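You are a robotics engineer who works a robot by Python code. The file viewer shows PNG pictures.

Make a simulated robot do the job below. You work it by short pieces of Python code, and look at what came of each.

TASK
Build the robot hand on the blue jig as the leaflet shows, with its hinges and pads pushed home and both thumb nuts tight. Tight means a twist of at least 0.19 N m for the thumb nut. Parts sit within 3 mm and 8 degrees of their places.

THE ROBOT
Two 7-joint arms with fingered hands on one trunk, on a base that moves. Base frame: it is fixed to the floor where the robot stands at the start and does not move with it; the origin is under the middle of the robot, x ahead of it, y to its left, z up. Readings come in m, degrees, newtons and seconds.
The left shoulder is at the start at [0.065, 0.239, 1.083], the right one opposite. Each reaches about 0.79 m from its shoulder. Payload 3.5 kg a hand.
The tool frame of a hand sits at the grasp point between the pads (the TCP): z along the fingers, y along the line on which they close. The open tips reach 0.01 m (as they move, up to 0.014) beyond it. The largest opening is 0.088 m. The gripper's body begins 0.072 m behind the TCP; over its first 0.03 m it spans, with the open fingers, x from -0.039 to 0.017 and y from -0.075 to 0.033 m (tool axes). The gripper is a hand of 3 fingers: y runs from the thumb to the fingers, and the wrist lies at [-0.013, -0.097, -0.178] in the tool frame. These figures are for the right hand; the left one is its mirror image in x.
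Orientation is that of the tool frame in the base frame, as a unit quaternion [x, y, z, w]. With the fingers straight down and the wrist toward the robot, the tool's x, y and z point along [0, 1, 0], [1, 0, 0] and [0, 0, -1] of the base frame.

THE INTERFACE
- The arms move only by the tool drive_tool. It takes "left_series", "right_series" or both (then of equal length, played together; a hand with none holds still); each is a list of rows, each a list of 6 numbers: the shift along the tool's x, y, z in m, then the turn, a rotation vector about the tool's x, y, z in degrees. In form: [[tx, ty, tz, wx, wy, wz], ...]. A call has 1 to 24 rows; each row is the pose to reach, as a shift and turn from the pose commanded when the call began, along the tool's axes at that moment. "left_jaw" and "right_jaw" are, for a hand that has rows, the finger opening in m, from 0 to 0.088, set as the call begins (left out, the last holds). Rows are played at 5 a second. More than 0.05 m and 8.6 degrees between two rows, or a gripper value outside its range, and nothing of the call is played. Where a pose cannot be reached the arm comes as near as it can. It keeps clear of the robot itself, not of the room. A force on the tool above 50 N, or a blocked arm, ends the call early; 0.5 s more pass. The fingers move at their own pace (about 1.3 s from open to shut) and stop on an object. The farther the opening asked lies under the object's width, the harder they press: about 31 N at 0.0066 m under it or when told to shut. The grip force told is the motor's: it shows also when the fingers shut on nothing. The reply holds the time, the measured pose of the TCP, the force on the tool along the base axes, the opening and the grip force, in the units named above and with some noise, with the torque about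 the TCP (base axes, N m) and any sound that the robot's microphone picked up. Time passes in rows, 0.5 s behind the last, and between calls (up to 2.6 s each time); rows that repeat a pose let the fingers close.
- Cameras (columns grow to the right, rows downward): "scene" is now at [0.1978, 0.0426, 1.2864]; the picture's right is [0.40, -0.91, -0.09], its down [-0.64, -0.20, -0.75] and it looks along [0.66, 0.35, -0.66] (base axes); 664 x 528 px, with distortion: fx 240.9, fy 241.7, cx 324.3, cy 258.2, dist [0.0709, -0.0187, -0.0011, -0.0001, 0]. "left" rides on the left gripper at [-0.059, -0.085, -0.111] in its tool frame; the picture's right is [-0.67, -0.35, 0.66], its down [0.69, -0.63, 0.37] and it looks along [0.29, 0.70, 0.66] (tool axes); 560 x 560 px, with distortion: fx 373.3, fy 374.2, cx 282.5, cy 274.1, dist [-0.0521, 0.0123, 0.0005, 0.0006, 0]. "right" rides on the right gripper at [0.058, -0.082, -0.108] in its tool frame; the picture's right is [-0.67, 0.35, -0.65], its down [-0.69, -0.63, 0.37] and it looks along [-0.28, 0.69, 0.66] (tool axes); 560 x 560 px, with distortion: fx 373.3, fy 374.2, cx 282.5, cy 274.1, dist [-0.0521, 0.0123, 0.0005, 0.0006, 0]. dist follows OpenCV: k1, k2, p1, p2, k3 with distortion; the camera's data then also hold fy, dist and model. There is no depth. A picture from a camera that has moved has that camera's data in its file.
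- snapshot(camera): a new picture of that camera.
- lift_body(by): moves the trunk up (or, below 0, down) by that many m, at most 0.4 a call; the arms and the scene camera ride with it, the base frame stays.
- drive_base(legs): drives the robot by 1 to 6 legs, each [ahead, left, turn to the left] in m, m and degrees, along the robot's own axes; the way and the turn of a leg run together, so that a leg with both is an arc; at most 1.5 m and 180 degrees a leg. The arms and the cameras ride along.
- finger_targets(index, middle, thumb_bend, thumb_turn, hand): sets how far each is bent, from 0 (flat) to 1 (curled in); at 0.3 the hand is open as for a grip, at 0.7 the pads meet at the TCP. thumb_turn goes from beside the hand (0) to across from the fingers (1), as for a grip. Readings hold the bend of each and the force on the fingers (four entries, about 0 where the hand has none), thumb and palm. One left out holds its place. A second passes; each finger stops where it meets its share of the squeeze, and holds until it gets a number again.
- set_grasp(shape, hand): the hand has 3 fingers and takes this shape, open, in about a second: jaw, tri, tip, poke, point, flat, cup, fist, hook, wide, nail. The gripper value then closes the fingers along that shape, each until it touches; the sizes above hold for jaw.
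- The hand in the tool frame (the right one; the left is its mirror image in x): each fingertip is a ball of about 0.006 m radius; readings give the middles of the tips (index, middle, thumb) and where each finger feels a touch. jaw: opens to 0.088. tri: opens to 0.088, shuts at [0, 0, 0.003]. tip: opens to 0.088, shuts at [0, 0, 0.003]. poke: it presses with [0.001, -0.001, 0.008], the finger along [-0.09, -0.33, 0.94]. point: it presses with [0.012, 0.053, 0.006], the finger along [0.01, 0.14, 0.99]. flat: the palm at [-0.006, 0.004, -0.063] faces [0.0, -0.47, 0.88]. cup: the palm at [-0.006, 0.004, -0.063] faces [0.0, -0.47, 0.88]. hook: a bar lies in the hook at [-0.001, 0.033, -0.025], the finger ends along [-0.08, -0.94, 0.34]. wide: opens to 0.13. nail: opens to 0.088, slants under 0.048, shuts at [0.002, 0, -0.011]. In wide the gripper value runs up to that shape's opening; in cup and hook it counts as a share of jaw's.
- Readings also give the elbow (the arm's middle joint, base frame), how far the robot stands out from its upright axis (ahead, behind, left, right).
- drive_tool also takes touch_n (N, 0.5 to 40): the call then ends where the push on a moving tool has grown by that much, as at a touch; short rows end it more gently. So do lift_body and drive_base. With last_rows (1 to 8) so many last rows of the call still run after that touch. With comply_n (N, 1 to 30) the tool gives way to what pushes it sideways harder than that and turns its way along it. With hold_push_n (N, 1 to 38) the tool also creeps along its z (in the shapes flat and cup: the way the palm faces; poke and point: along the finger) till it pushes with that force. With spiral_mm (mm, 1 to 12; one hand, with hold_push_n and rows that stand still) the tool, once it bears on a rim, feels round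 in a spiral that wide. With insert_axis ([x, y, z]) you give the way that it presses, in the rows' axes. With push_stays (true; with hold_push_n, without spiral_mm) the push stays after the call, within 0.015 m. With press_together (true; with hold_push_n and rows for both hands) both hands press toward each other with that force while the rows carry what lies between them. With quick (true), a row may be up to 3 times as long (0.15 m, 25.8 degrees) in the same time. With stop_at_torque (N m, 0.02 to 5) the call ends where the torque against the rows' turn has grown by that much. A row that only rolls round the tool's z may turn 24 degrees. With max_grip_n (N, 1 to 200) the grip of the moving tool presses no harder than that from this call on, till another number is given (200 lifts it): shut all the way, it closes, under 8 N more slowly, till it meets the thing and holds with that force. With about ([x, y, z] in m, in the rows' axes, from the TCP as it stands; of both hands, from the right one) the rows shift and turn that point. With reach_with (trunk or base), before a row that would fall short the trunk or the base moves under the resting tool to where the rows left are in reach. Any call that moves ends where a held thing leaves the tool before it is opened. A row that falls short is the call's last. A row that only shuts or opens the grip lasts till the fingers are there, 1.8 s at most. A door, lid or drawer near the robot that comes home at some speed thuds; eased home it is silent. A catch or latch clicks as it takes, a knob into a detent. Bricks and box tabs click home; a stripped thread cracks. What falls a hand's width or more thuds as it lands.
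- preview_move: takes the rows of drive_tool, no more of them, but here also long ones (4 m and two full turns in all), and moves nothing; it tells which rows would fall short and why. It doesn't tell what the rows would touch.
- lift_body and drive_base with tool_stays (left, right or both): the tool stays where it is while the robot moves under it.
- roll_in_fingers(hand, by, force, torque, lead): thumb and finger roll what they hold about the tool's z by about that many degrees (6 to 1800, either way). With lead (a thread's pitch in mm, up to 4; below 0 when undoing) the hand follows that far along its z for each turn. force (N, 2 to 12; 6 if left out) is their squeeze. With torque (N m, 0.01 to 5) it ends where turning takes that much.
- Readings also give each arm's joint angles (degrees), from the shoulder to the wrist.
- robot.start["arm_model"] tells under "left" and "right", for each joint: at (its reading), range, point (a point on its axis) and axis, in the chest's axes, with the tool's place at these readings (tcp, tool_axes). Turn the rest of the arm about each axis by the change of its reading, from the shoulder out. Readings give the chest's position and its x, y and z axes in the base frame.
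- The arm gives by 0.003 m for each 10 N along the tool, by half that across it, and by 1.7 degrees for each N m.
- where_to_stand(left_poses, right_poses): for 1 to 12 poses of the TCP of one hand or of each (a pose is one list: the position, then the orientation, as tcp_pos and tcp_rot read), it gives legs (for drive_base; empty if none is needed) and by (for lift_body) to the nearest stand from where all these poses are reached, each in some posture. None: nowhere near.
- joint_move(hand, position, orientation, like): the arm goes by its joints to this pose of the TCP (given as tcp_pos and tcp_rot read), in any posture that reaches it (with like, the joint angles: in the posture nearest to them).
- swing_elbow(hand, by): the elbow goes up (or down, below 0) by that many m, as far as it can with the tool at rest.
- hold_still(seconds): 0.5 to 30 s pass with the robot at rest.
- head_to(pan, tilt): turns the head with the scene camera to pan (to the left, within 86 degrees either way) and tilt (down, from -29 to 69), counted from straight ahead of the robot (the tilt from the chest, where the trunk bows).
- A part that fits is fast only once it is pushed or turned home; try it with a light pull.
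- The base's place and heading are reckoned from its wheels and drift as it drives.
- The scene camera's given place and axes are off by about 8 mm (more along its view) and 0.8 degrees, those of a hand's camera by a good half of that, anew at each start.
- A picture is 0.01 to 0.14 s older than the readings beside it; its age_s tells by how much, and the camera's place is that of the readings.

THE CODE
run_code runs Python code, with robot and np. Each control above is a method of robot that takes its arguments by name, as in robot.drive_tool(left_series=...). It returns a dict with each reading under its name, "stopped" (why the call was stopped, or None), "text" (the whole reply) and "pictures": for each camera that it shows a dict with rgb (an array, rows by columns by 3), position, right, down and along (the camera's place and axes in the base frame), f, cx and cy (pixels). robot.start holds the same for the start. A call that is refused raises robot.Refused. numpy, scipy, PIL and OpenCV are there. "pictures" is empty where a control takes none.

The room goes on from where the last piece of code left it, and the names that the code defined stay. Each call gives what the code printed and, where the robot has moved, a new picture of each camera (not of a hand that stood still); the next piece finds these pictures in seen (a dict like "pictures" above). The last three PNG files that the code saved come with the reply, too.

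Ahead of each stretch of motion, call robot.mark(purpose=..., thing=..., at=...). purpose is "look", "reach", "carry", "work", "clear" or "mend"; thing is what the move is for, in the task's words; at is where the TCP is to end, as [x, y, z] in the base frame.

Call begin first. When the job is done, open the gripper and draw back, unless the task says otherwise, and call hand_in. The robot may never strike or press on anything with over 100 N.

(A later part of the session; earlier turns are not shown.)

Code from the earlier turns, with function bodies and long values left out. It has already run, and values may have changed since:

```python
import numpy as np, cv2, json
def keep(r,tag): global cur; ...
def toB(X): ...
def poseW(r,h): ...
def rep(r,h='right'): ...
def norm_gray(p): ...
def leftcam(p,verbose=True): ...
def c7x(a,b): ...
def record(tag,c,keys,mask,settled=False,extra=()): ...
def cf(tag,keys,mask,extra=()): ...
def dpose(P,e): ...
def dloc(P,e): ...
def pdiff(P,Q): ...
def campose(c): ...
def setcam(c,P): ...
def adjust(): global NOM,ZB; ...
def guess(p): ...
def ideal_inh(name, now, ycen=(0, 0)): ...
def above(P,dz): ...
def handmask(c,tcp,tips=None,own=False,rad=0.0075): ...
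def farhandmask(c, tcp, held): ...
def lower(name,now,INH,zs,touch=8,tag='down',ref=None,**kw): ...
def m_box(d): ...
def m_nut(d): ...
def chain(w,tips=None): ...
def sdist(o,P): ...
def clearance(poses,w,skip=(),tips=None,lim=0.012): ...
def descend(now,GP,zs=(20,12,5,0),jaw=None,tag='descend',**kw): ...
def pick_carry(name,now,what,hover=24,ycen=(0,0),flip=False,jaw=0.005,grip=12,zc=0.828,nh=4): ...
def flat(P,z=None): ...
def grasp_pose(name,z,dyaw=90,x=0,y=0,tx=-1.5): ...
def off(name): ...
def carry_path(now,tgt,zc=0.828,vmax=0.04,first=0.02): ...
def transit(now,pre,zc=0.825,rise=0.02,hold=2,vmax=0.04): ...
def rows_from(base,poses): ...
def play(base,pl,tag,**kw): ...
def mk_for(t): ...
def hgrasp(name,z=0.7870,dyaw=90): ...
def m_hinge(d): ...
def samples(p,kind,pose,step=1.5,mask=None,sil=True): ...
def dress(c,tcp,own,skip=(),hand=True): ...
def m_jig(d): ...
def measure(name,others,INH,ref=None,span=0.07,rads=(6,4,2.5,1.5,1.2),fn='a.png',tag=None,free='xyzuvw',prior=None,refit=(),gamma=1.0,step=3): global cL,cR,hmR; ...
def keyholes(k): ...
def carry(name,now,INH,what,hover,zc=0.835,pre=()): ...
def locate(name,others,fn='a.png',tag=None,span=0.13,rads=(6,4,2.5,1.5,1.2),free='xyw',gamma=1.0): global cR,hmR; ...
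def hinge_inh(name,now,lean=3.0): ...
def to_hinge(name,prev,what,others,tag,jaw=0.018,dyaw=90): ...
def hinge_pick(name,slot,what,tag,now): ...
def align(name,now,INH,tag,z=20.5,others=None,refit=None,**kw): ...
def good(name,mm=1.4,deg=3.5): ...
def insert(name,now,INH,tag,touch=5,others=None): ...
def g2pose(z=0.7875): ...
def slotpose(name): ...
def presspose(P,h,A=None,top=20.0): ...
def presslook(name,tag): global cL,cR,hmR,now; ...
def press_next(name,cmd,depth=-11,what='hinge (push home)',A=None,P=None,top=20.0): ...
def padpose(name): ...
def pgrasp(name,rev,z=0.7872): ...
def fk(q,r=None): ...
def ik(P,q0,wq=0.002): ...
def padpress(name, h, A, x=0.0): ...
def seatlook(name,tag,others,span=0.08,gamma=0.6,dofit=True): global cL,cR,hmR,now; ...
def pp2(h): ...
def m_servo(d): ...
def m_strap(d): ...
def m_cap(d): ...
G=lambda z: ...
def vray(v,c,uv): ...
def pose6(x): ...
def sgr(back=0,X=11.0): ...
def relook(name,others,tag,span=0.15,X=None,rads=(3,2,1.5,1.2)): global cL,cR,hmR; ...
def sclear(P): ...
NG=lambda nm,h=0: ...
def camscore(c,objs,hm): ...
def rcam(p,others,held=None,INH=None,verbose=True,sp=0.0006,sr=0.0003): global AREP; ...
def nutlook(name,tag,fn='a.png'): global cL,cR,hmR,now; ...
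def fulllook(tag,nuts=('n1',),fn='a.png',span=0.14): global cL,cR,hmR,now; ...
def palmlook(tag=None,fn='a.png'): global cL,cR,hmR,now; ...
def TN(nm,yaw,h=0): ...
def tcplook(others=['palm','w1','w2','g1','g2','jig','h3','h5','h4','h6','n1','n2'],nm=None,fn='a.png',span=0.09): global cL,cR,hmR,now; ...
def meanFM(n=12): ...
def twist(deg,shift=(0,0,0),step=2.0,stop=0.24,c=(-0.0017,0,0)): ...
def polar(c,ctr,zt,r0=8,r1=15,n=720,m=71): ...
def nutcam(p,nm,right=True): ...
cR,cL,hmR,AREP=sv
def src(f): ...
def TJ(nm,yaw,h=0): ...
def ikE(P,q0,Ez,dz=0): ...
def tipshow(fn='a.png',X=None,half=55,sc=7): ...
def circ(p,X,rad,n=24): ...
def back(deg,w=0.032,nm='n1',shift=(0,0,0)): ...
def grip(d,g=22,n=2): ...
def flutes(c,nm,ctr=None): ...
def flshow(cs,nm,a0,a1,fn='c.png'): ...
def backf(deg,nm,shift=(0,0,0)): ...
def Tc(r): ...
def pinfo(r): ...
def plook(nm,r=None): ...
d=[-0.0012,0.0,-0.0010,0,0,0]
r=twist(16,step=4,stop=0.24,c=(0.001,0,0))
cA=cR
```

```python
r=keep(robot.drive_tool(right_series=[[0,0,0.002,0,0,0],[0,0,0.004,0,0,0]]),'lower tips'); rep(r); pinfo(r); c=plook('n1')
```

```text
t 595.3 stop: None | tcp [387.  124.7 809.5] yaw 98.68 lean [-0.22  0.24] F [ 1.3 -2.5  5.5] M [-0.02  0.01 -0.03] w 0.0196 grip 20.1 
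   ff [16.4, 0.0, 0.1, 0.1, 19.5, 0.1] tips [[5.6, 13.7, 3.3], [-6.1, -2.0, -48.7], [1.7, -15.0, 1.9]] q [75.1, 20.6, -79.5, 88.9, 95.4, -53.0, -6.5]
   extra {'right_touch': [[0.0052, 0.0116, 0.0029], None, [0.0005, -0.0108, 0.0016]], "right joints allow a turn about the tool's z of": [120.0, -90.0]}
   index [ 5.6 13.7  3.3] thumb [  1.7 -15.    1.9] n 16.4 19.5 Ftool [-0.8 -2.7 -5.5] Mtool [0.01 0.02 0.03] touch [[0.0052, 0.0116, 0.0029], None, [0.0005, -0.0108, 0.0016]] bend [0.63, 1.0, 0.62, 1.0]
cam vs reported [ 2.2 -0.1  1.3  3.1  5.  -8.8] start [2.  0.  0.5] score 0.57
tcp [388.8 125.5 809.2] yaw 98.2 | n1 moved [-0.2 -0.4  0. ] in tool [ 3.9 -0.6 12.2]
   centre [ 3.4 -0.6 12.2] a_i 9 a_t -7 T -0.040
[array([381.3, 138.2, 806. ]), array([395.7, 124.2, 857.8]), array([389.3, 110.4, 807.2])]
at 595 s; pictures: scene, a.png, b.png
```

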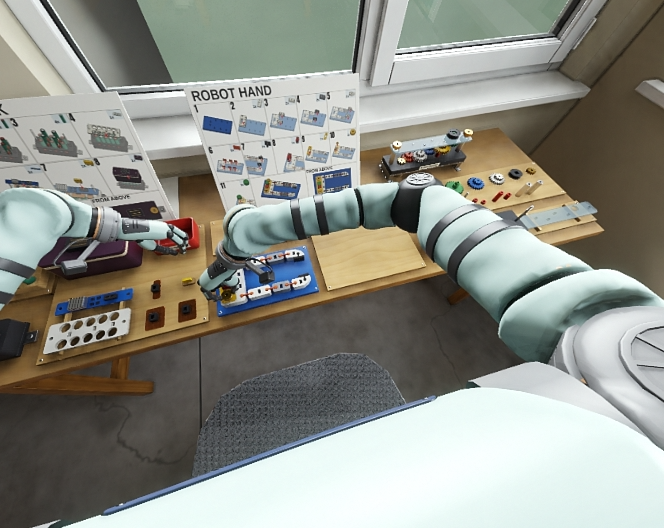

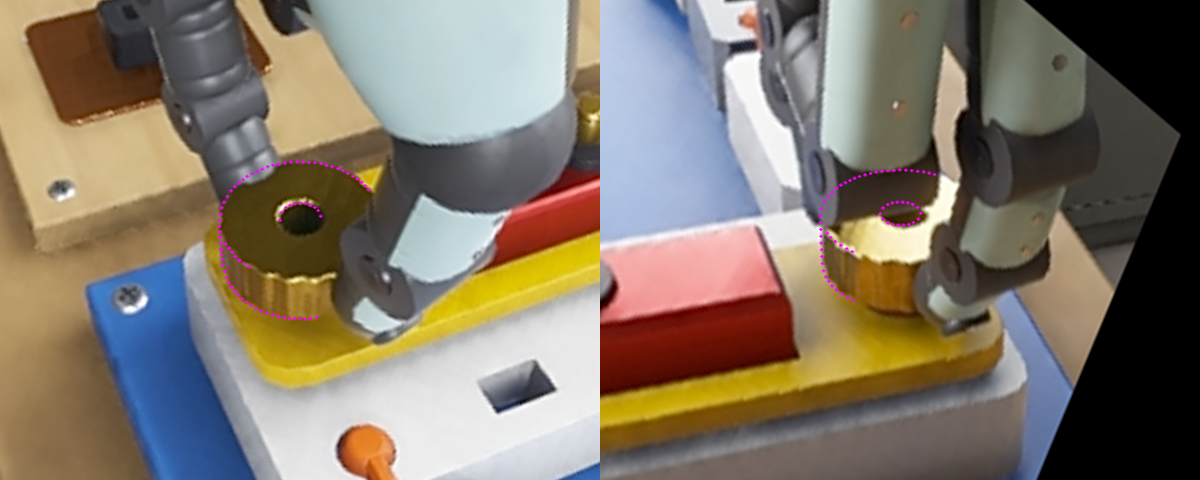

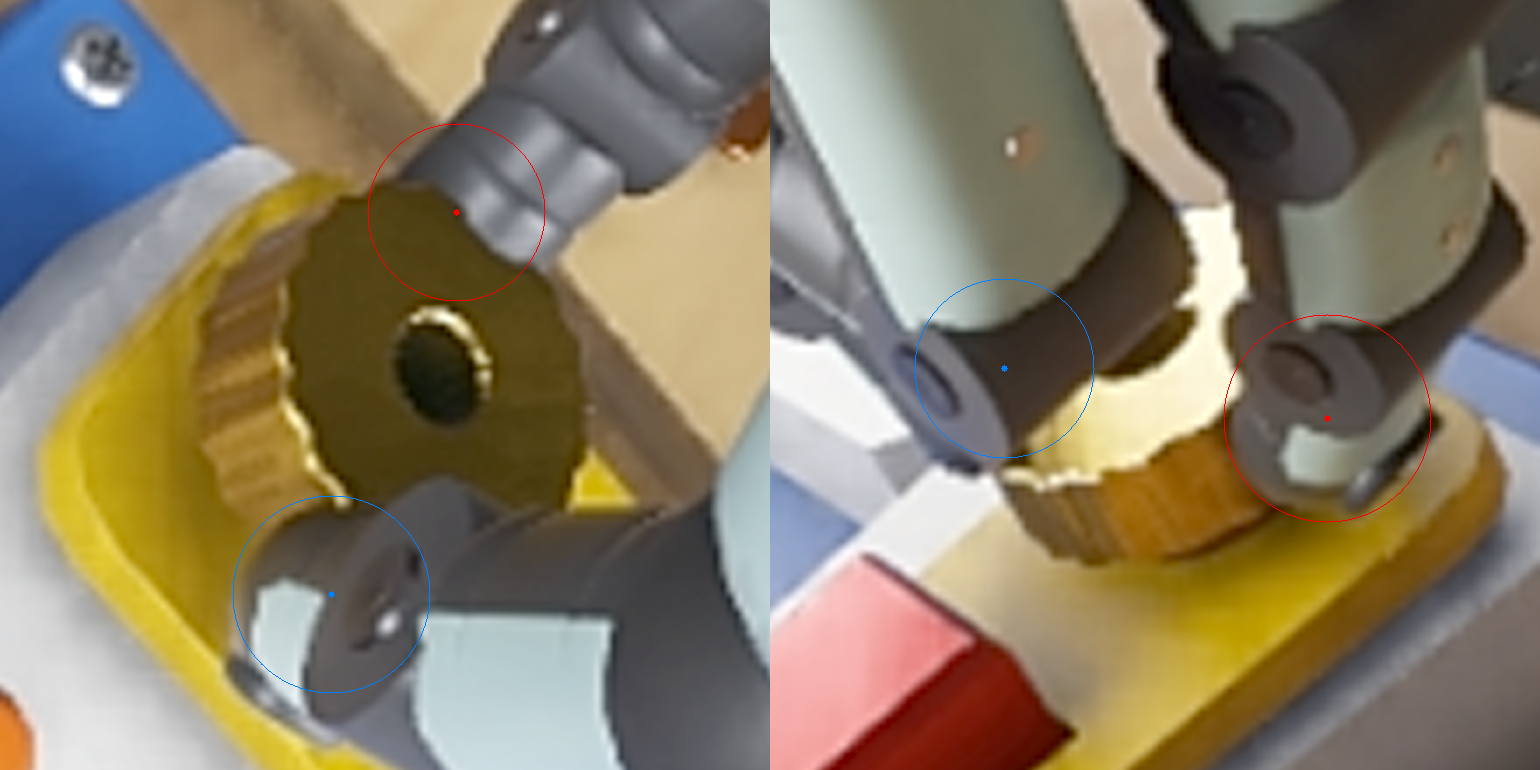

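```python
cA=cR
r=keep(robot.drive_tool(right_series=[[-0.003,-0.0008,-0.0015,0,0,0]],right_jaw=0.0,max_grip_n=24),'shift'); rep(r); pinfo(r)
r=keep(robot.finger_targets(thumb_turn=0.935,hand='right'),'thumb on'); rep(r); pinfo(r); c=plook('n1'); flshow([cA,cR],'n1',160,280)
```

```text
t 595.8 stop: None | tcp [387.6 123.4 810.4] yaw 99.01 lean [-0.34  0.01] F [-2.4  0.7  1.9] M [ 0.01 -0.03  0.16] w 0.0172 grip 24.1 
   ff [22.5, 0.1, 0.0, 0.0, 21.9, 0.0] tips [[1.5, 13.7, 3.4], [-6.1, -2.0, -48.7], [1.6, -13.7, 1.9]] q [75.2, 20.6, -79.4, 88.5, 96.1, -53.2, -7.4]
   extra {'right_touch': [[0.0002, 0.0108, 0.0025], None, [0.0012, -0.0113, 0.0014]], "right joints allow a turn about the tool's z of": [130.0, -90.0]}
   index [ 1.5 13.7  3.4] thumb [  1.6 -13.7   1.9] n 22.5 21.9 Ftool [ 2.3  1.  -1.9] Mtool [-0.01 -0.04 -0.16] touch [[0.0002, 0.0108, 0.0025], None, [0.0012, -0.0113, 0.0014]] bend [0.63, 1.0, 0.62, 1.0]
t 596.7 stop: None | tcp [388.4 125.1 810.3] yaw 99.15 lean [-0.34  0.13] F [1.2 2.7 0.5] M [ 0.04 -0.07  0.14] w 0.0139 grip 18.8 
   ff [19.9, 0.1, 0.0, 0.1, 17.8, 0.1] tips [[0.0, 14.5, 3.0], [-6.1, -2.0, -48.7], [14.6, -12.5, 1.0]] q [75.1, 20.6, -79.3, 88.4, 96.2, -53.1, -7.8]
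   extra {'left_mean force': [0.16, -0.19, 0.34], 'right_mean force': [-0.39, 1.83, 1.29], 'right_touch': [[0.0006, 0.011, 0.0022], None, [0.0128, -0.0094, 0.0008]]}
   index [ 0.  14.5  3. ] thumb [ 14.6 -12.5   1. ] n 19.9 17.8 Ftool [-1.6  2.5 -0.5] Mtool [-0.03 -0.08 -0.14] touch [[0.0006, 0.011, 0.0022], None, [0.0128, -0.0094, 0.0008]] bend [0.63, 1.0, 0.63, 0.93]
cam vs reported [ 1.2 -1.1 -1.8  3.9 -6.1  3.6] start [ 2.   0.  -1.5] score 0.48
tcp [390.2 125.4 808. ] yaw 99.4 | n1 moved [-0.3 -0.6  0. ] in tool [ 5.4 -0.4 10.9]
   centre [ 4.9 -0.4 10.9] a_i -18 a_t 39 T 0.152
[array([387.8, 139.7, 805.1]), array([396.4, 124. , 856.7]), array([377.8, 110.7, 806.8])]
at 597 s; pictures: scene, right, a.png, b.png, c.png
```

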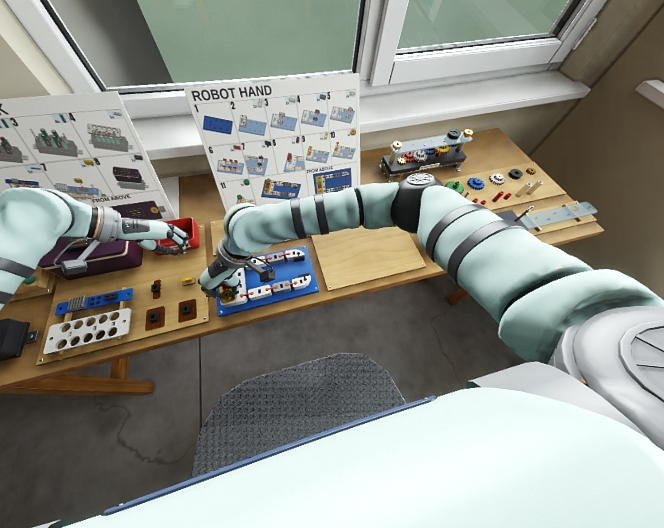

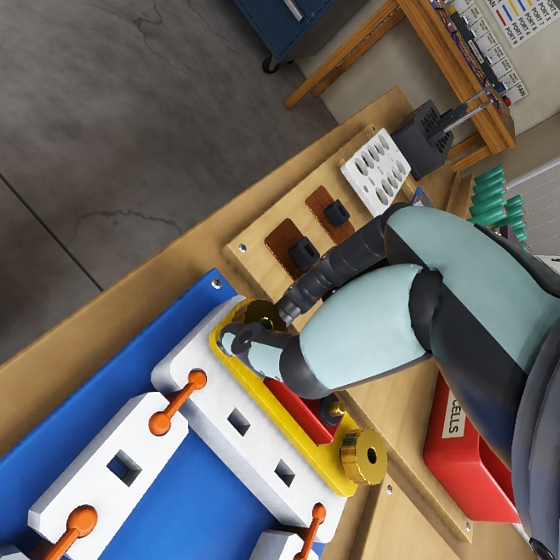

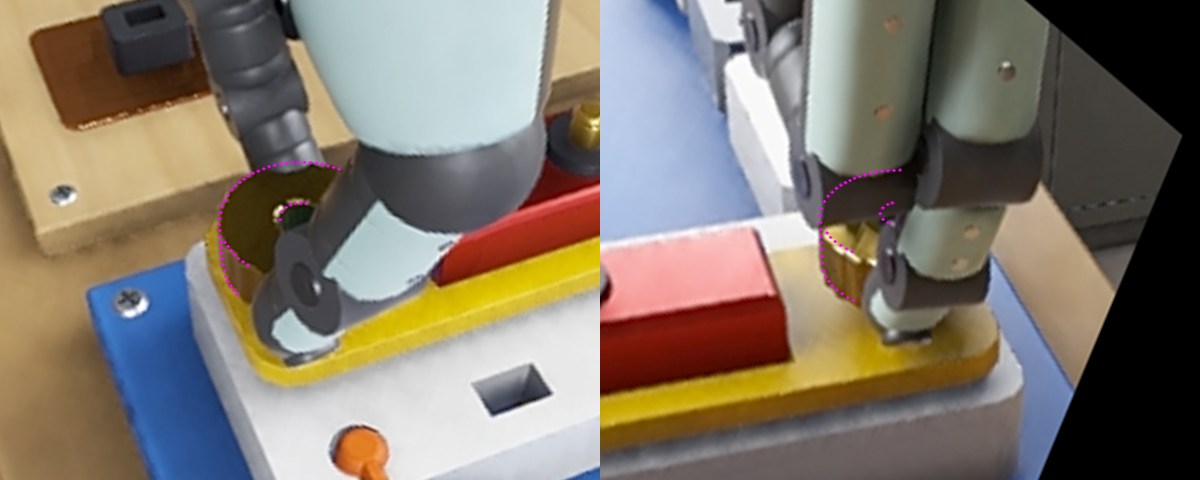

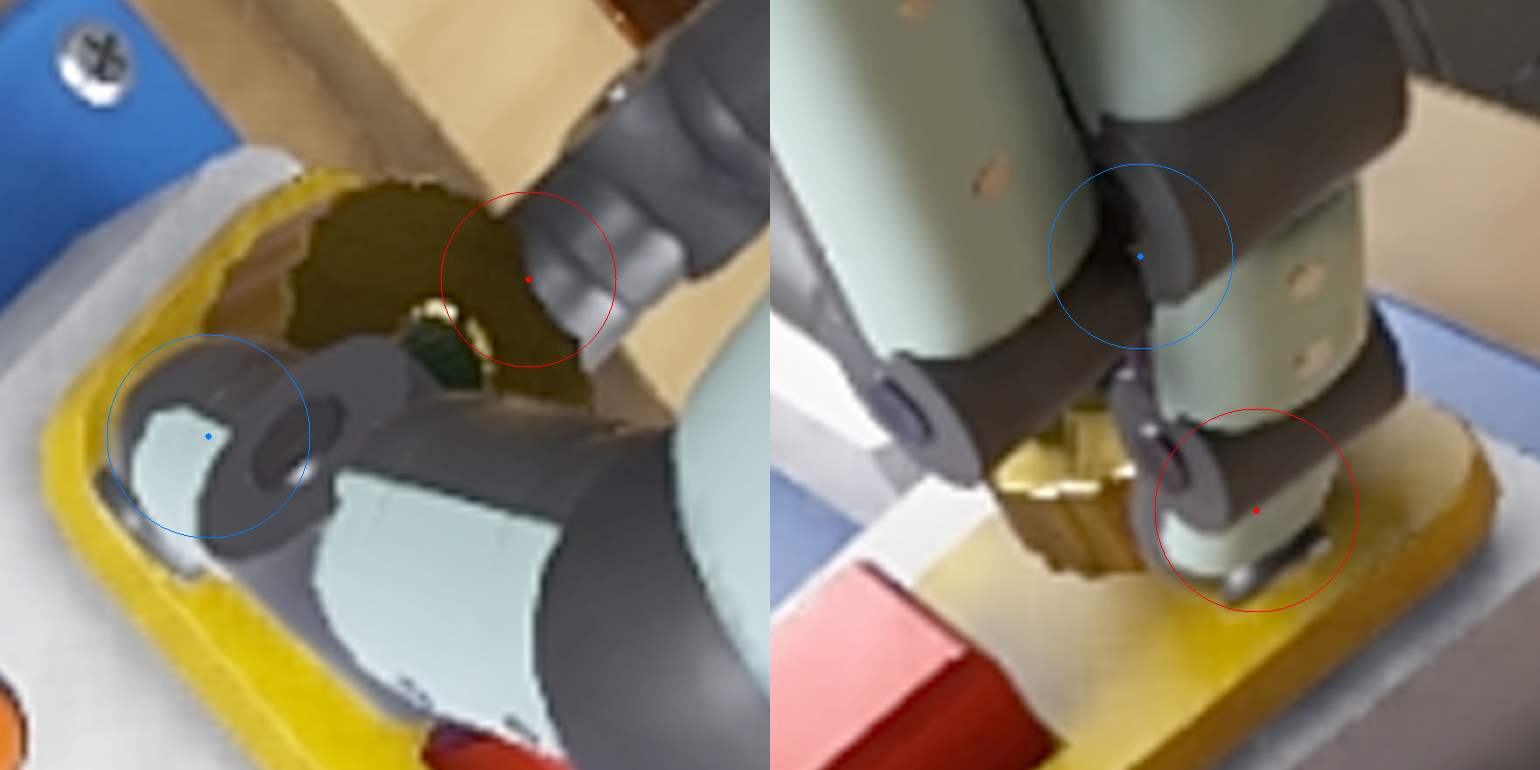

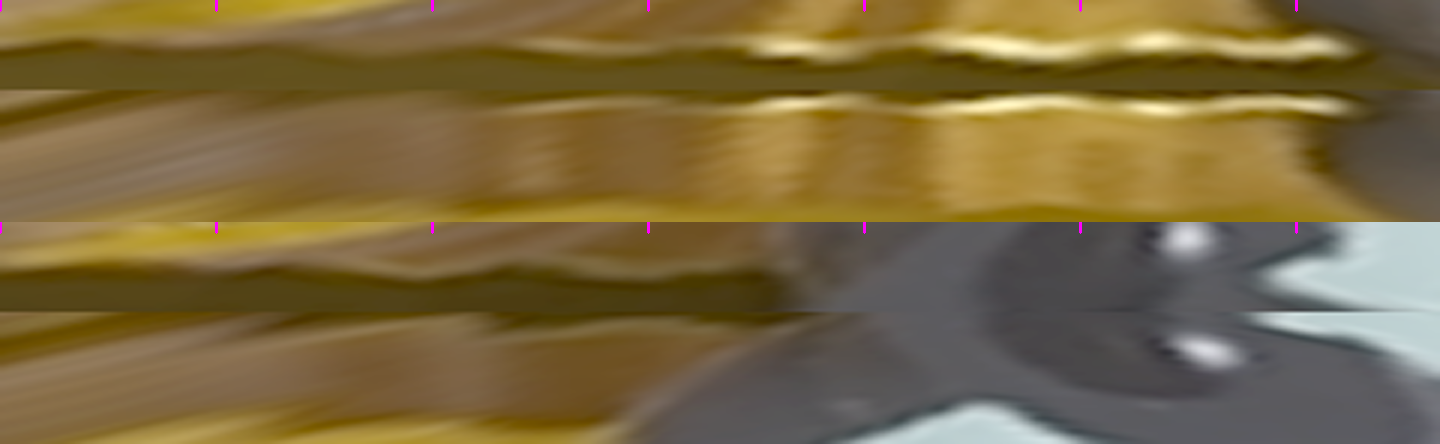

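```python
cA=cR
A=poseW(cur,'right')[1]
r=twist(18,step=4.5,stop=0.10,c=(0.005,0,0),shift=A@np.array([-1.2,0.8,0])); pinfo(r); c=plook('n1'); flshow([cA,cR],'n1',130,250)
```

```text
t 598.0 stop: None | tcp [389.6 123.1 809.8] yaw 81.47 lean [-0.11  0.02] F [-1.8 -0.3  1.4] M [0.05 0.01 0.25] w 0.0144 grip 19.5 
   ff [18.8, 0.0, 0.0, 0.1, 20.0, 0.1] tips [[0.4, 13.0, 3.0], [-6.1, -2.0, -48.7], [13.4, -13.0, 1.0]] q [74.2, 22.2, -80.8, 95.6, 74.4, -52.4, 24.9]
   extra {'right_touch': [[0.0009, 0.0112, 0.0035], None, [0.0116, -0.0099, 0.0006]], "right joints allow a turn about the tool's z of": [110.0, -110.0]}
   index [ 0.4 13.   3. ] thumb [ 13.4 -13.    1. ] n 18.8 20.0 Ftool [ 1.8 -0.6 -1.4] Mtool [-0.05  0.02 -0.25] touch [[0.0009, 0.0112, 0.0035], None, [0.0116, -0.0099, 0.0006]] bend [0.64, 1.0, 0.63, 0.93]
cam vs reported [ 2.1 -1.  -0.5  3.1 -3.  10.1] start [2.  1.  0.5] score 0.54
tcp [390.5 124.2 808.6] yaw 81.9 | n1 moved [-0.4 -0.2  0. ] in tool [ 5.8 -0.5 11.5]
   centre [ 5.3 -0.5 11.5] a_i -20 a_t 33 T 0.248
[array([392. , 137.1, 805.6]), array([396.1, 121.1, 857.3]), array([375.4, 113.2, 807.5])]
at 598 s; pictures: scene, right, a.png, b.png, c.png
```

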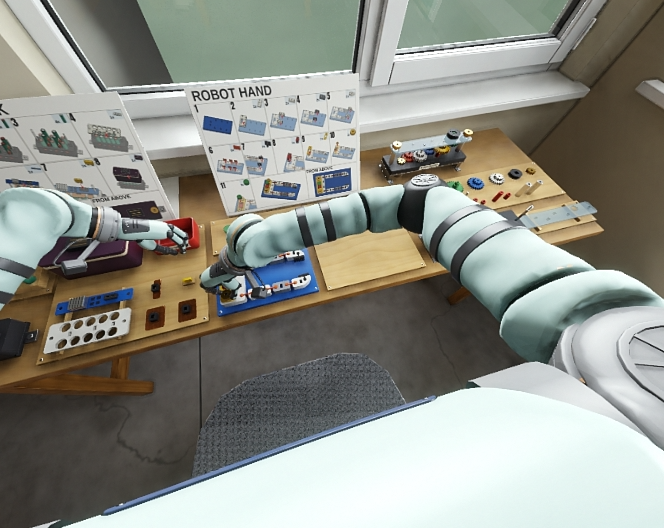

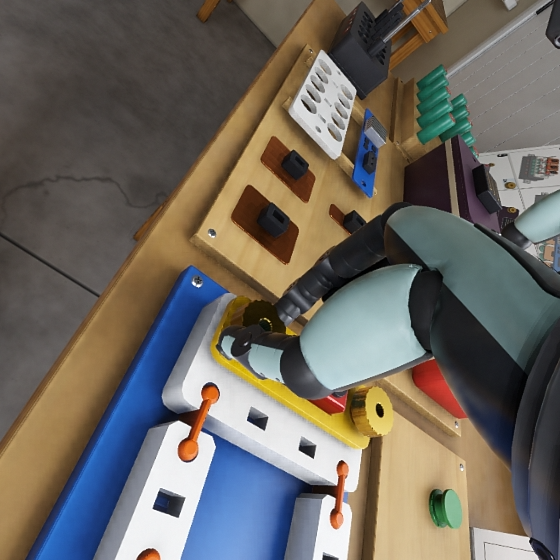

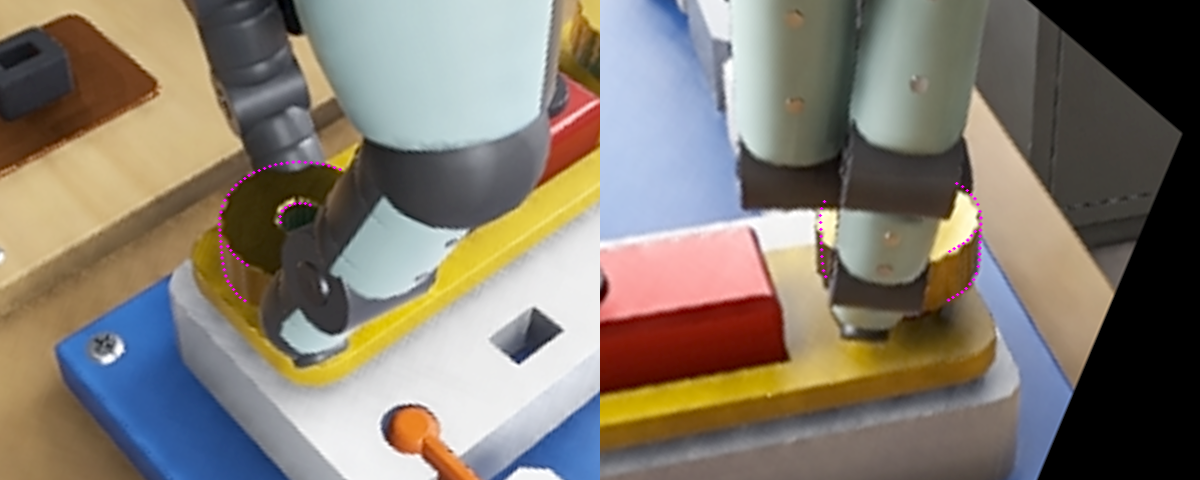

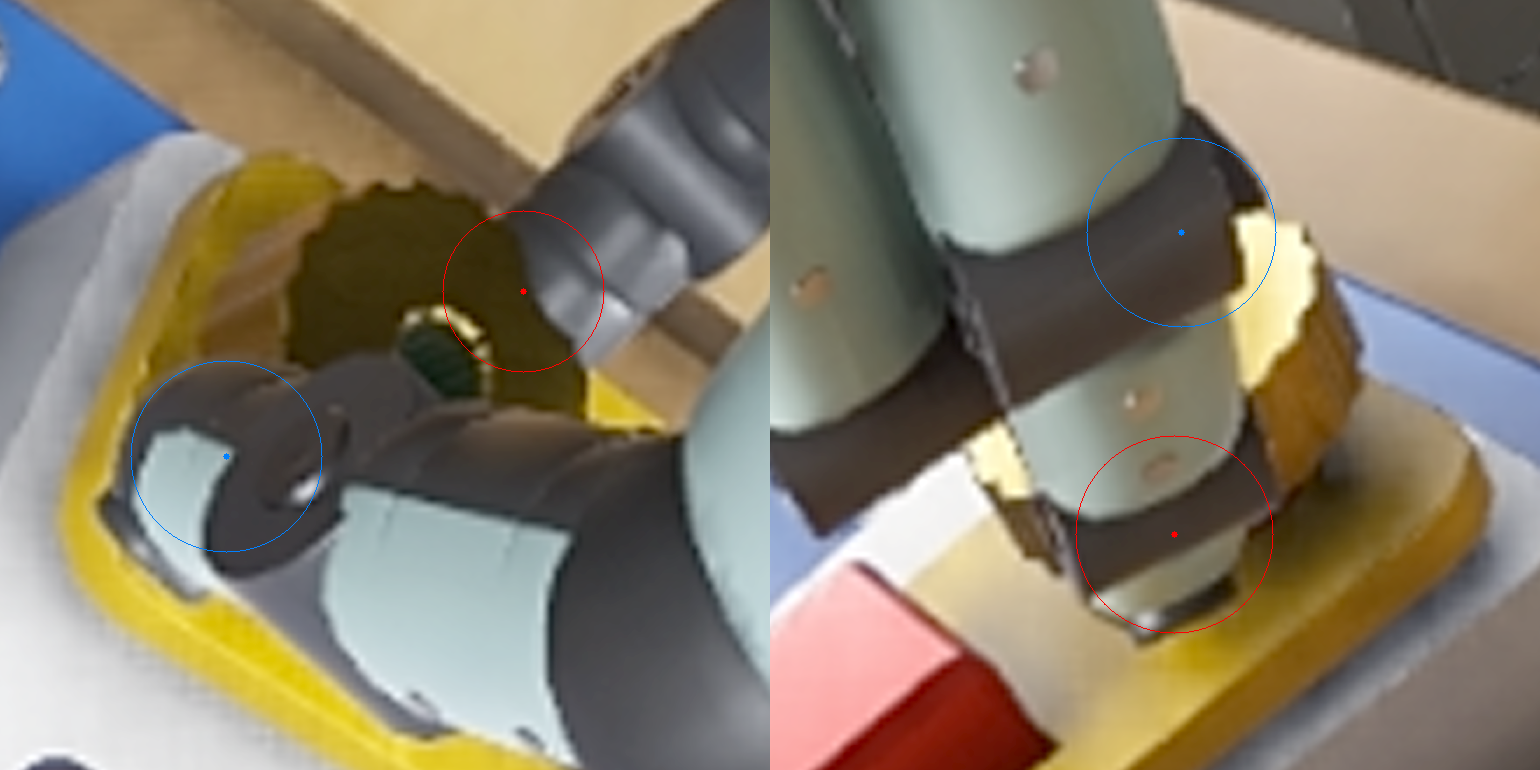

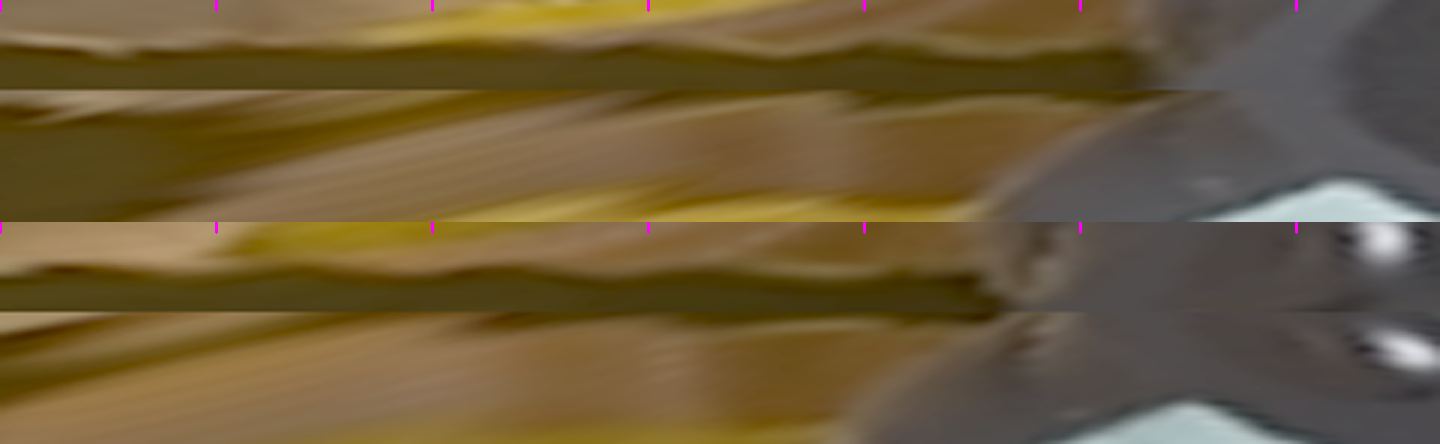

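```python
cA=cR
r=twist(10,step=3.4,stop=0.08,c=(0.0053,-0.0005,0)); pinfo(r); c=plook('n1'); flshow([cA,cR],'n1',120,240)
```

```text
t 599.1 stop: None | tcp [388.4 121.9 808.5] yaw 71.38 lean [-0.22  0.06] F [-0.6  0.1  0.1] M [ 0.04 -0.03  0.22] w 0.0144 grip 20.8 
   ff [20.0, 0.0, 0.0, 0.0, 20.1, 0.0] tips [[0.4, 13.0, 3.0], [-6.1, -2.0, -48.7], [13.4, -13.0, 1.0]] q [71.9, 22.1, -79.5, 98.8, 64.9, -57.9, 42.1]
   extra {'right_touch': [[0.0012, 0.0108, 0.0032], None, [0.0123, -0.0104, 0.0004]], "right joints allow a turn about the tool's z of": [100.0, -120.0]}
   index [ 0.4 13.   3. ] thumb [ 13.4 -13.    1. ] n 20.0 20.1 Ftool [ 0.6 -0.1 -0.1] Mtool [-0.05 -0.02 -0.22] touch [[0.0012, 0.0108, 0.0032], None, [0.0123, -0.0104, 0.0004]] bend [0.64, 1.0, 0.63, 0.93]
cam vs reported [ 3.1 -1.4 -0.2 -0.1  0.1  9. ] start [ 4.   0.  -1.5] score 0.60
tcp [390.3 123.1 808.6] yaw 71.9 | n1 moved [-0.4 -0.2  0. ] in tool [ 5.5 -0.5 11.5]
   centre [ 5.  -0.5 11.5] a_i -19 a_t 34 T 0.220
[array([393.9, 135.6, 805.6]), array([395.7, 119.1, 857.2]), array([373.5, 114.9, 807.6])]
at 599 s; pictures: scene, right, a.png, b.png, c.png
```

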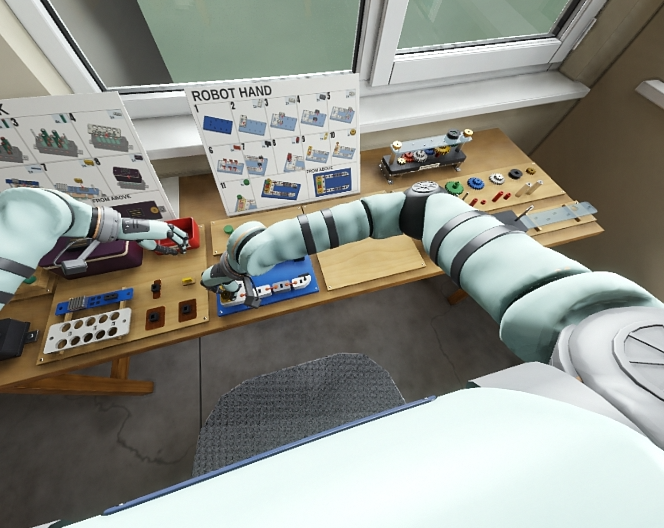

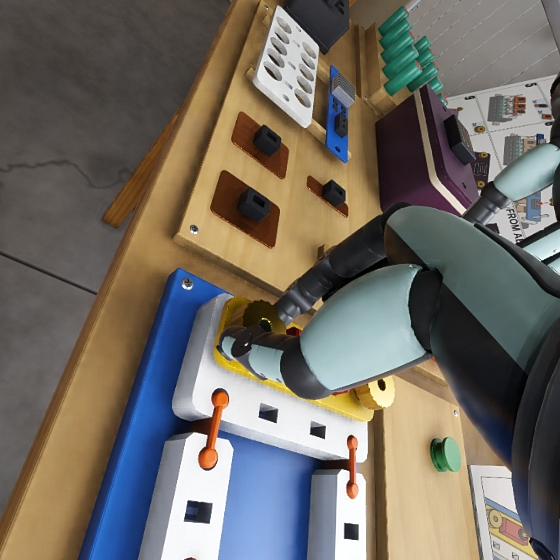

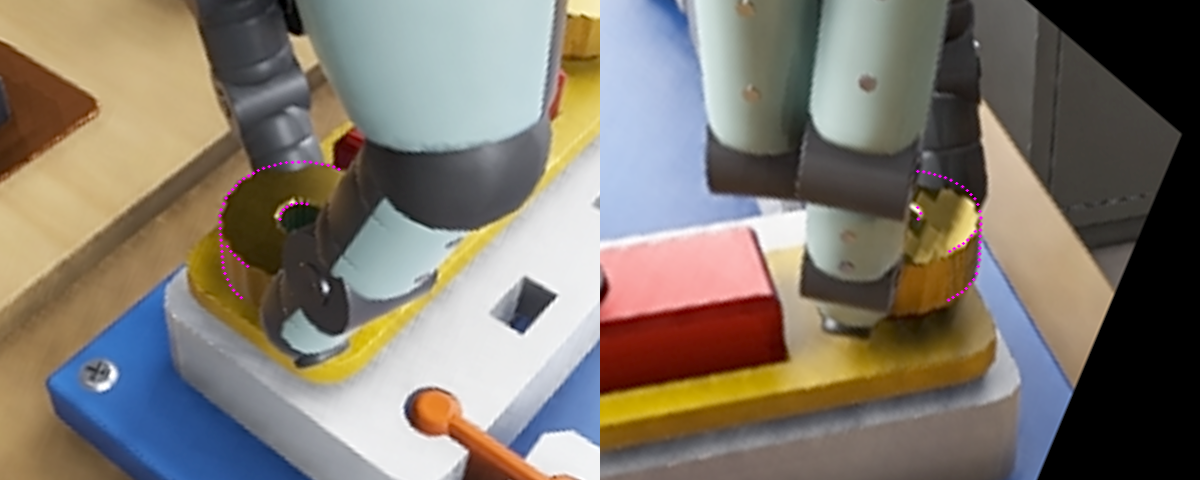

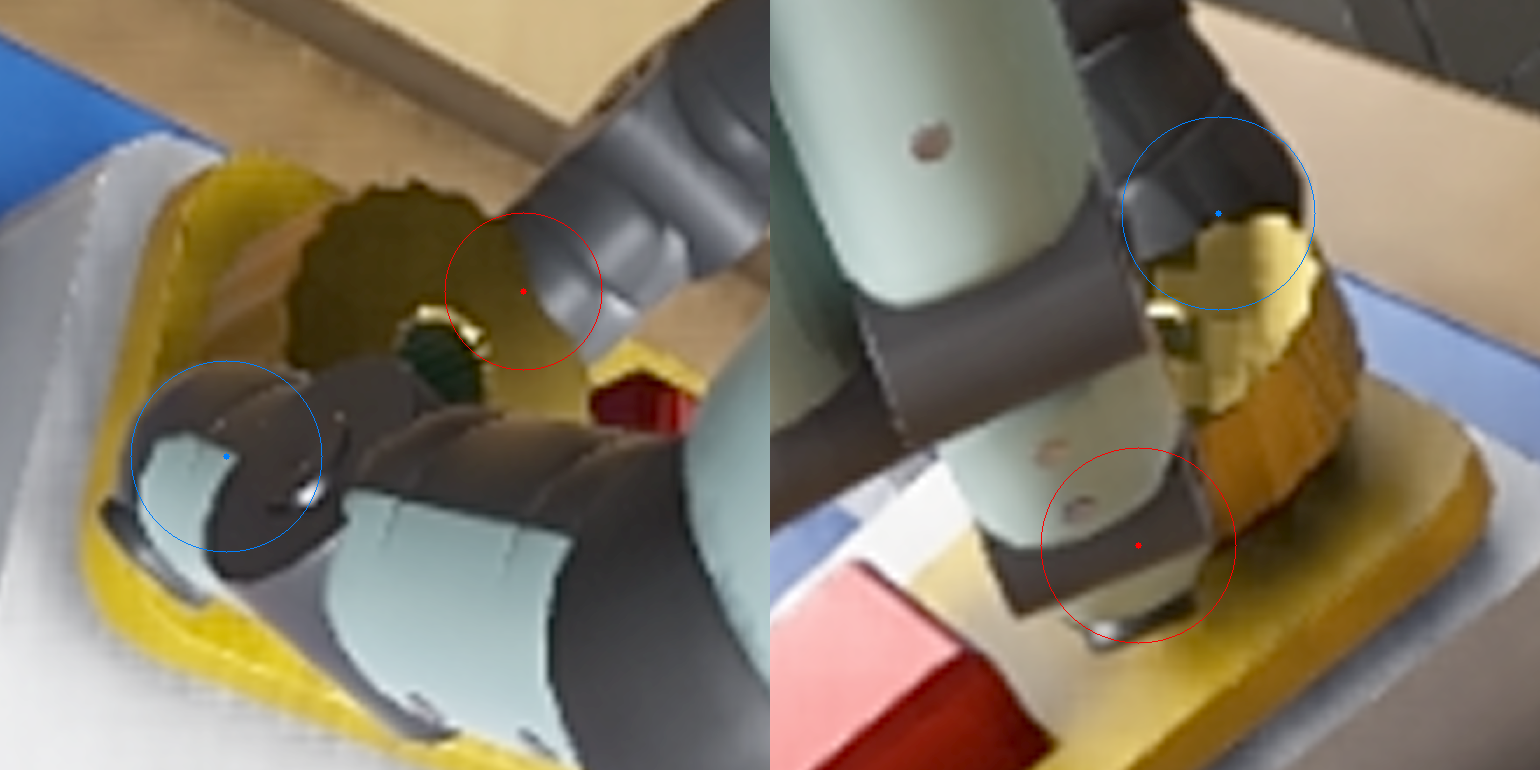

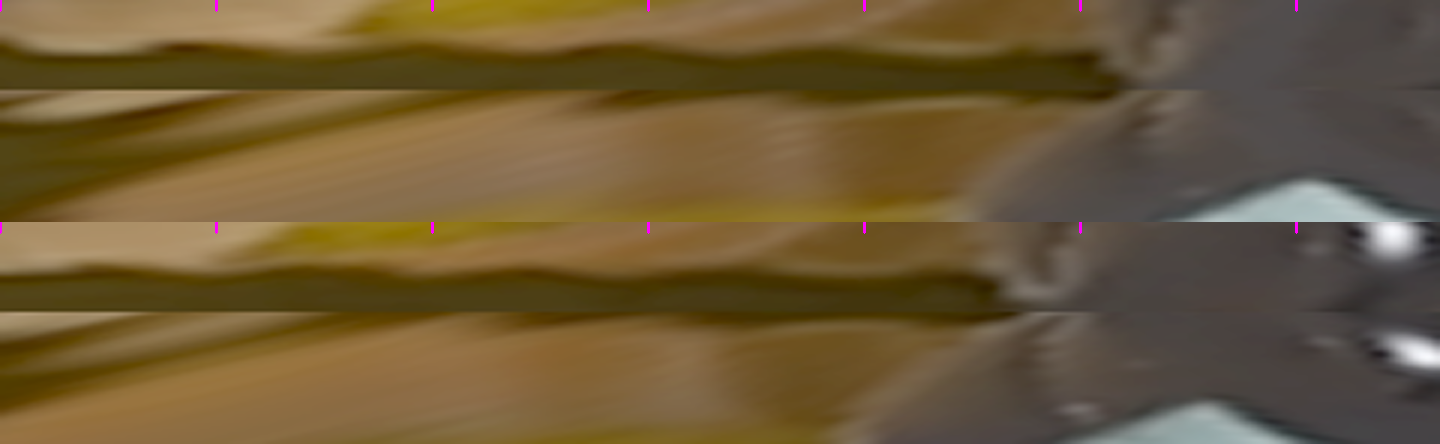

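```python
cA=cR
r=twist(10,step=3.4,stop=0.08,c=(0.0052,-0.0005,0)); pinfo(r); c=plook('n1'); flshow([cA,cR],'n1',110,230)
```

```text
t 600.3 stop: None | tcp [390.  125.4 810.4] yaw 60.79 lean [-0.09  0.4 ] F [ 6.7 12.9  2.9] M [-0.    0.03 -0.04] w 0.001 grip 6.6 
   ff [14.3, 0.1, 0.0, 0.0, 0.0, 0.0] tips [[2.3, 4.9, -0.8], [-6.1, -2.0, -48.7], [13.1, 11.5, -8.4]] q [70.2, 20.7, -78.7, 101.1, 57.3, -65.6, 59.0]
   extra {'right_touch': [[0.0022, 0.0022, 0.0], None, None], "right joints allow a turn about the tool's z of": [90.0, -130.0]}
   index [ 2.3  4.9 -0.8] thumb [13.1 11.5 -8.4] n 14.3 0.0 Ftool [ 0.5 14.6 -2.8] Mtool [0.02 0.03 0.04] touch [[0.0022, 0.0022, 0.0], None, None] bend [0.72, 1.0, 0.78, 0.94]
cam vs reported [  3.1   1.9   0.6 -20.6   8.5   3.3] start [ 3.  -1.  -1.5] score 0.44
tcp [392.7 128.1 808.4] yaw 60.9 | n1 moved [ 1.  -2.1  0. ] in tool [ 3.  -7.8 11.5]
   centre [ 2.5 -7.8 11.5] a_i -1 a_t 151 T -0.000
[array([393. , 133.5, 809.2]), array([397.5, 124.1, 857.2]), array([386.9, 144.6, 816.6])]
at 600 s; pictures: scene, right, a.png, b.png, c.png
```

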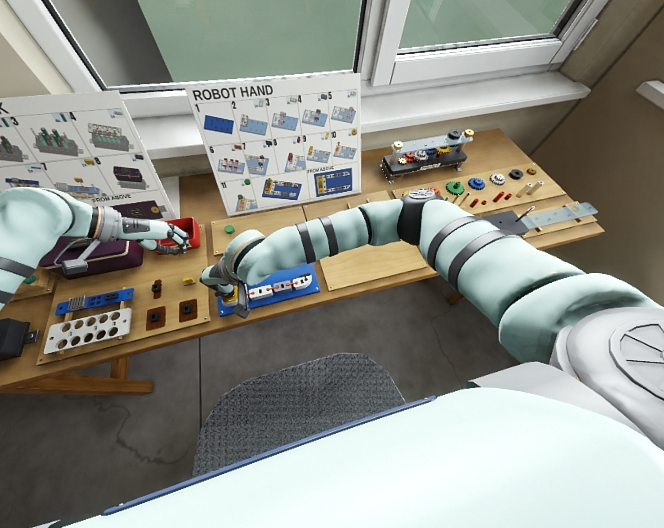

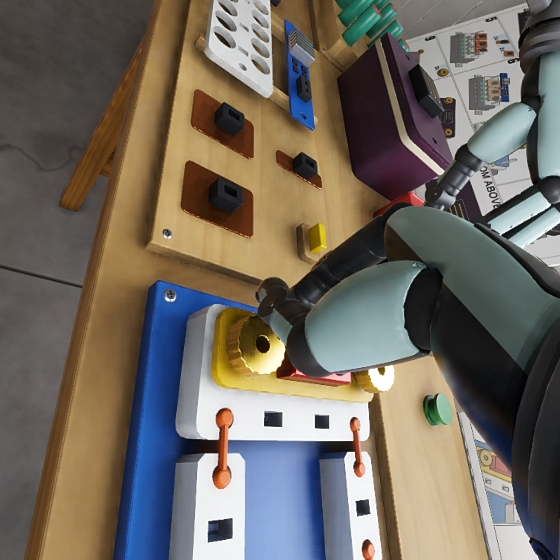

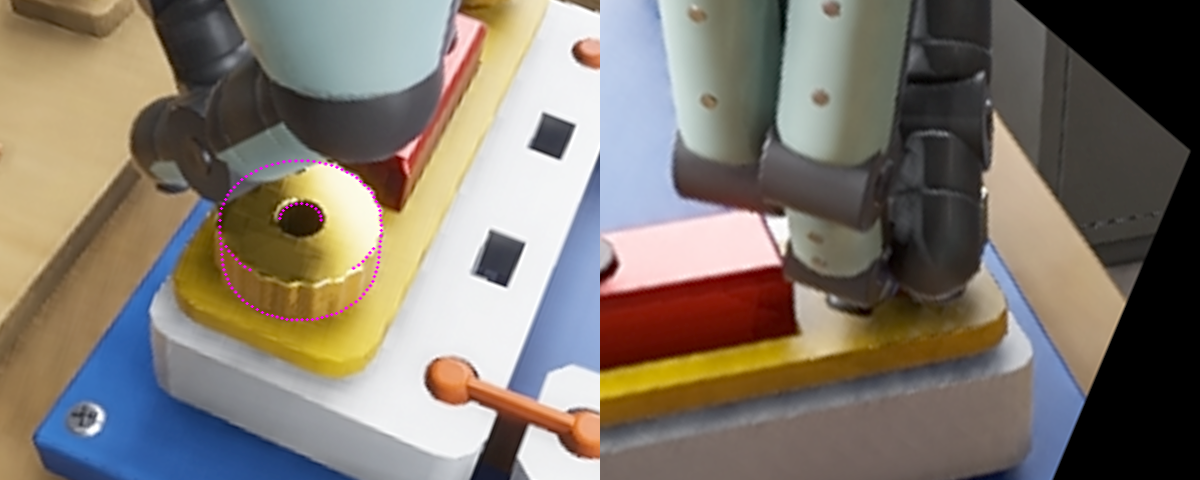

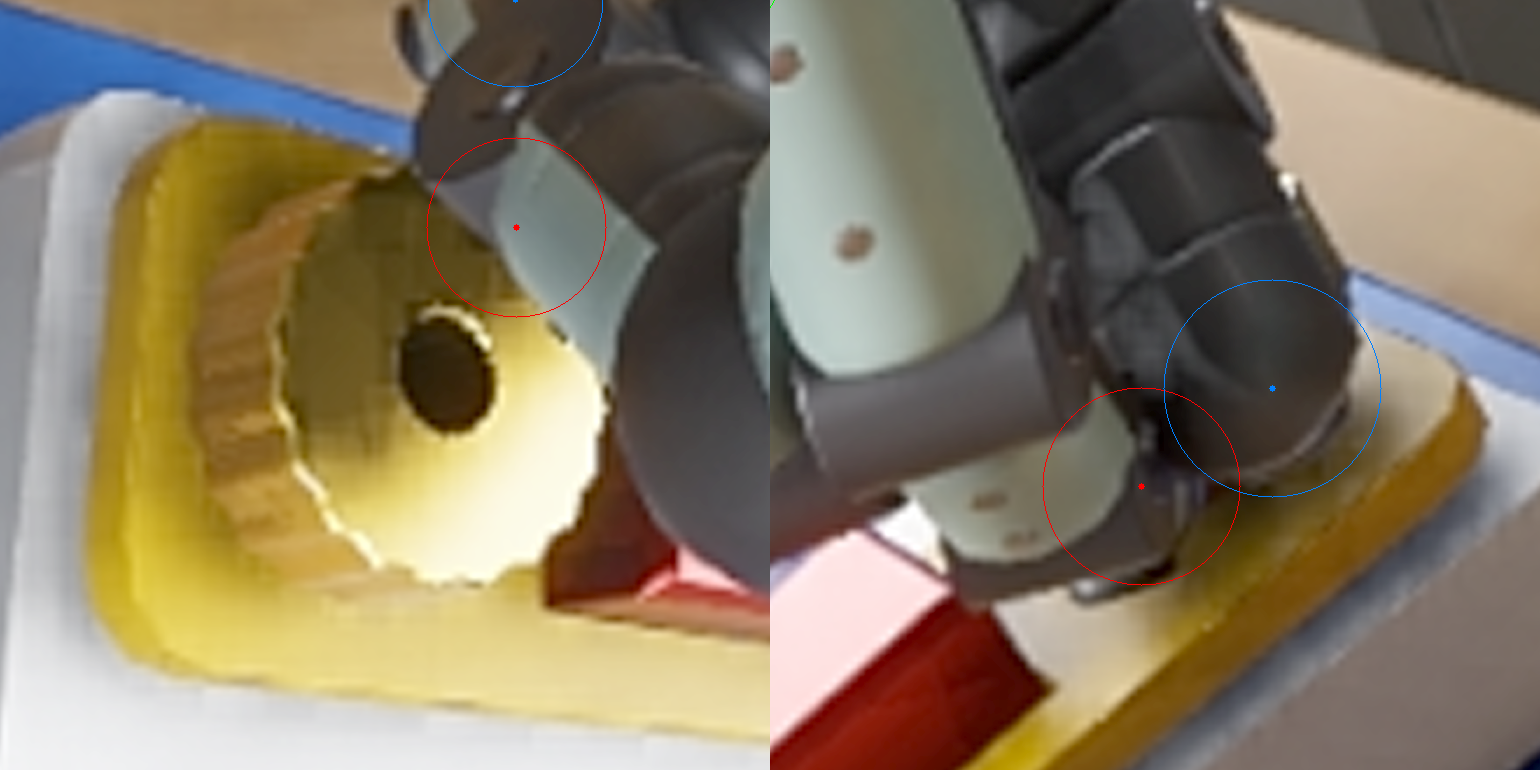

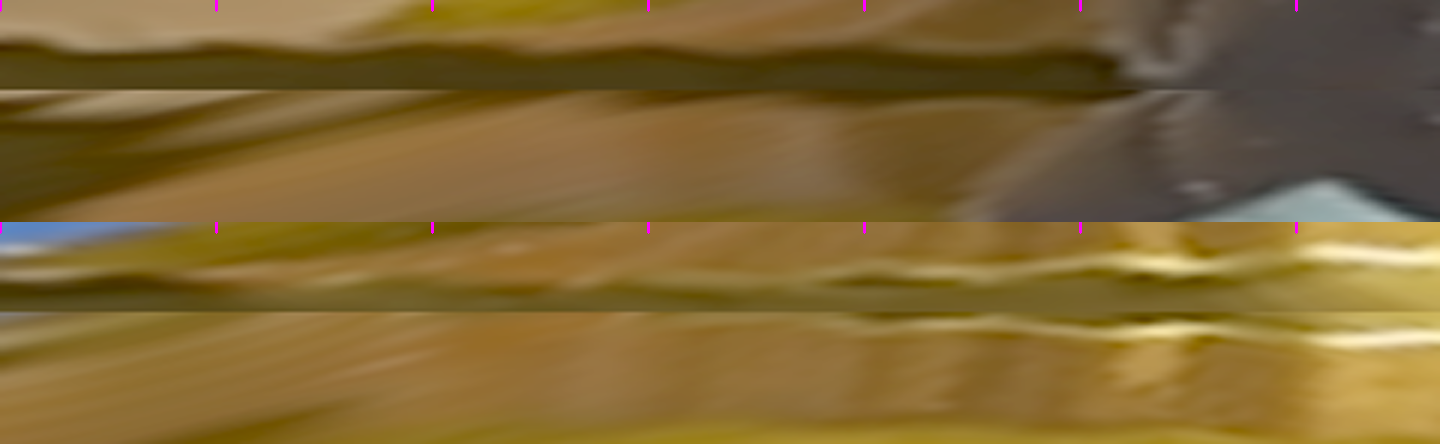

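```python
robot.mark(purpose="mend", thing="near thumb nut", at=list(toB(TJ('n1',61)[0])))
r=keep(robot.finger_targets(index=0.565,hand='right'),'index off'); rep(r); pinfo(r)
o=palmlook()
```

```text
t 601.6 stop: None | tcp [389.3 120.5 808.7] yaw 60.79 lean [0.08 0.21] F [ 0.   0.1 -1. ] M [ 0.02  0.01 -0.01] w 0.0019 grip 0.0 
   ff [0.0, 0.1, 0.1, 0.0, 0.0, 0.0] tips [[2.7, 20.1, 0.9], [-6.1, -2.0, -48.7], [12.8, 12.9, -10.7]] q [70.0, 21.0, -78.8, 101.5, 57.4, -65.8, 59.1]
   extra {'left_mean force': [0.2, 0.2, -0.18], 'right_mean force': [0.42, 3.43, 0.45]}
   index [ 2.7 20.1  0.9] thumb [ 12.8  12.9 -10.7] n 0.0 0.0 Ftool [0.  0.1 1. ] Mtool [-0.02  0.02  0.01] touch None bend [0.58, 1.0, 0.82, 1.0]
cam vs reported [ 1.2  0.  -1.  -3.  -0.2  1.6] start [ 2.   0.  -1.5] score 0.72
left cam shift [-0.06  1.03  0.16 -1.11  1.84 -0.84] n 128 med 0.08
tcp [390.68 122.55 807.85] yaw 150.92 lean(x,y) [-0.12 -0.02]
palm [425.13  98.06 771.92] yaw -88.31 lean(x,y) [-0.1   0.05] sd [0.03 0.02 0.04 0.05 0.04 0.03] [(469, 0.16), (403, 0.16)]
palm corners dz [np.float64(0.54), np.float64(0.35), np.float64(0.49), np.float64(0.3)] [ 0.07 -0.31  0.44] yaw 0.84 lean(x,y) [-0.05 -0.1 ]
at 602 s; pictures: scene, right, a.png
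```

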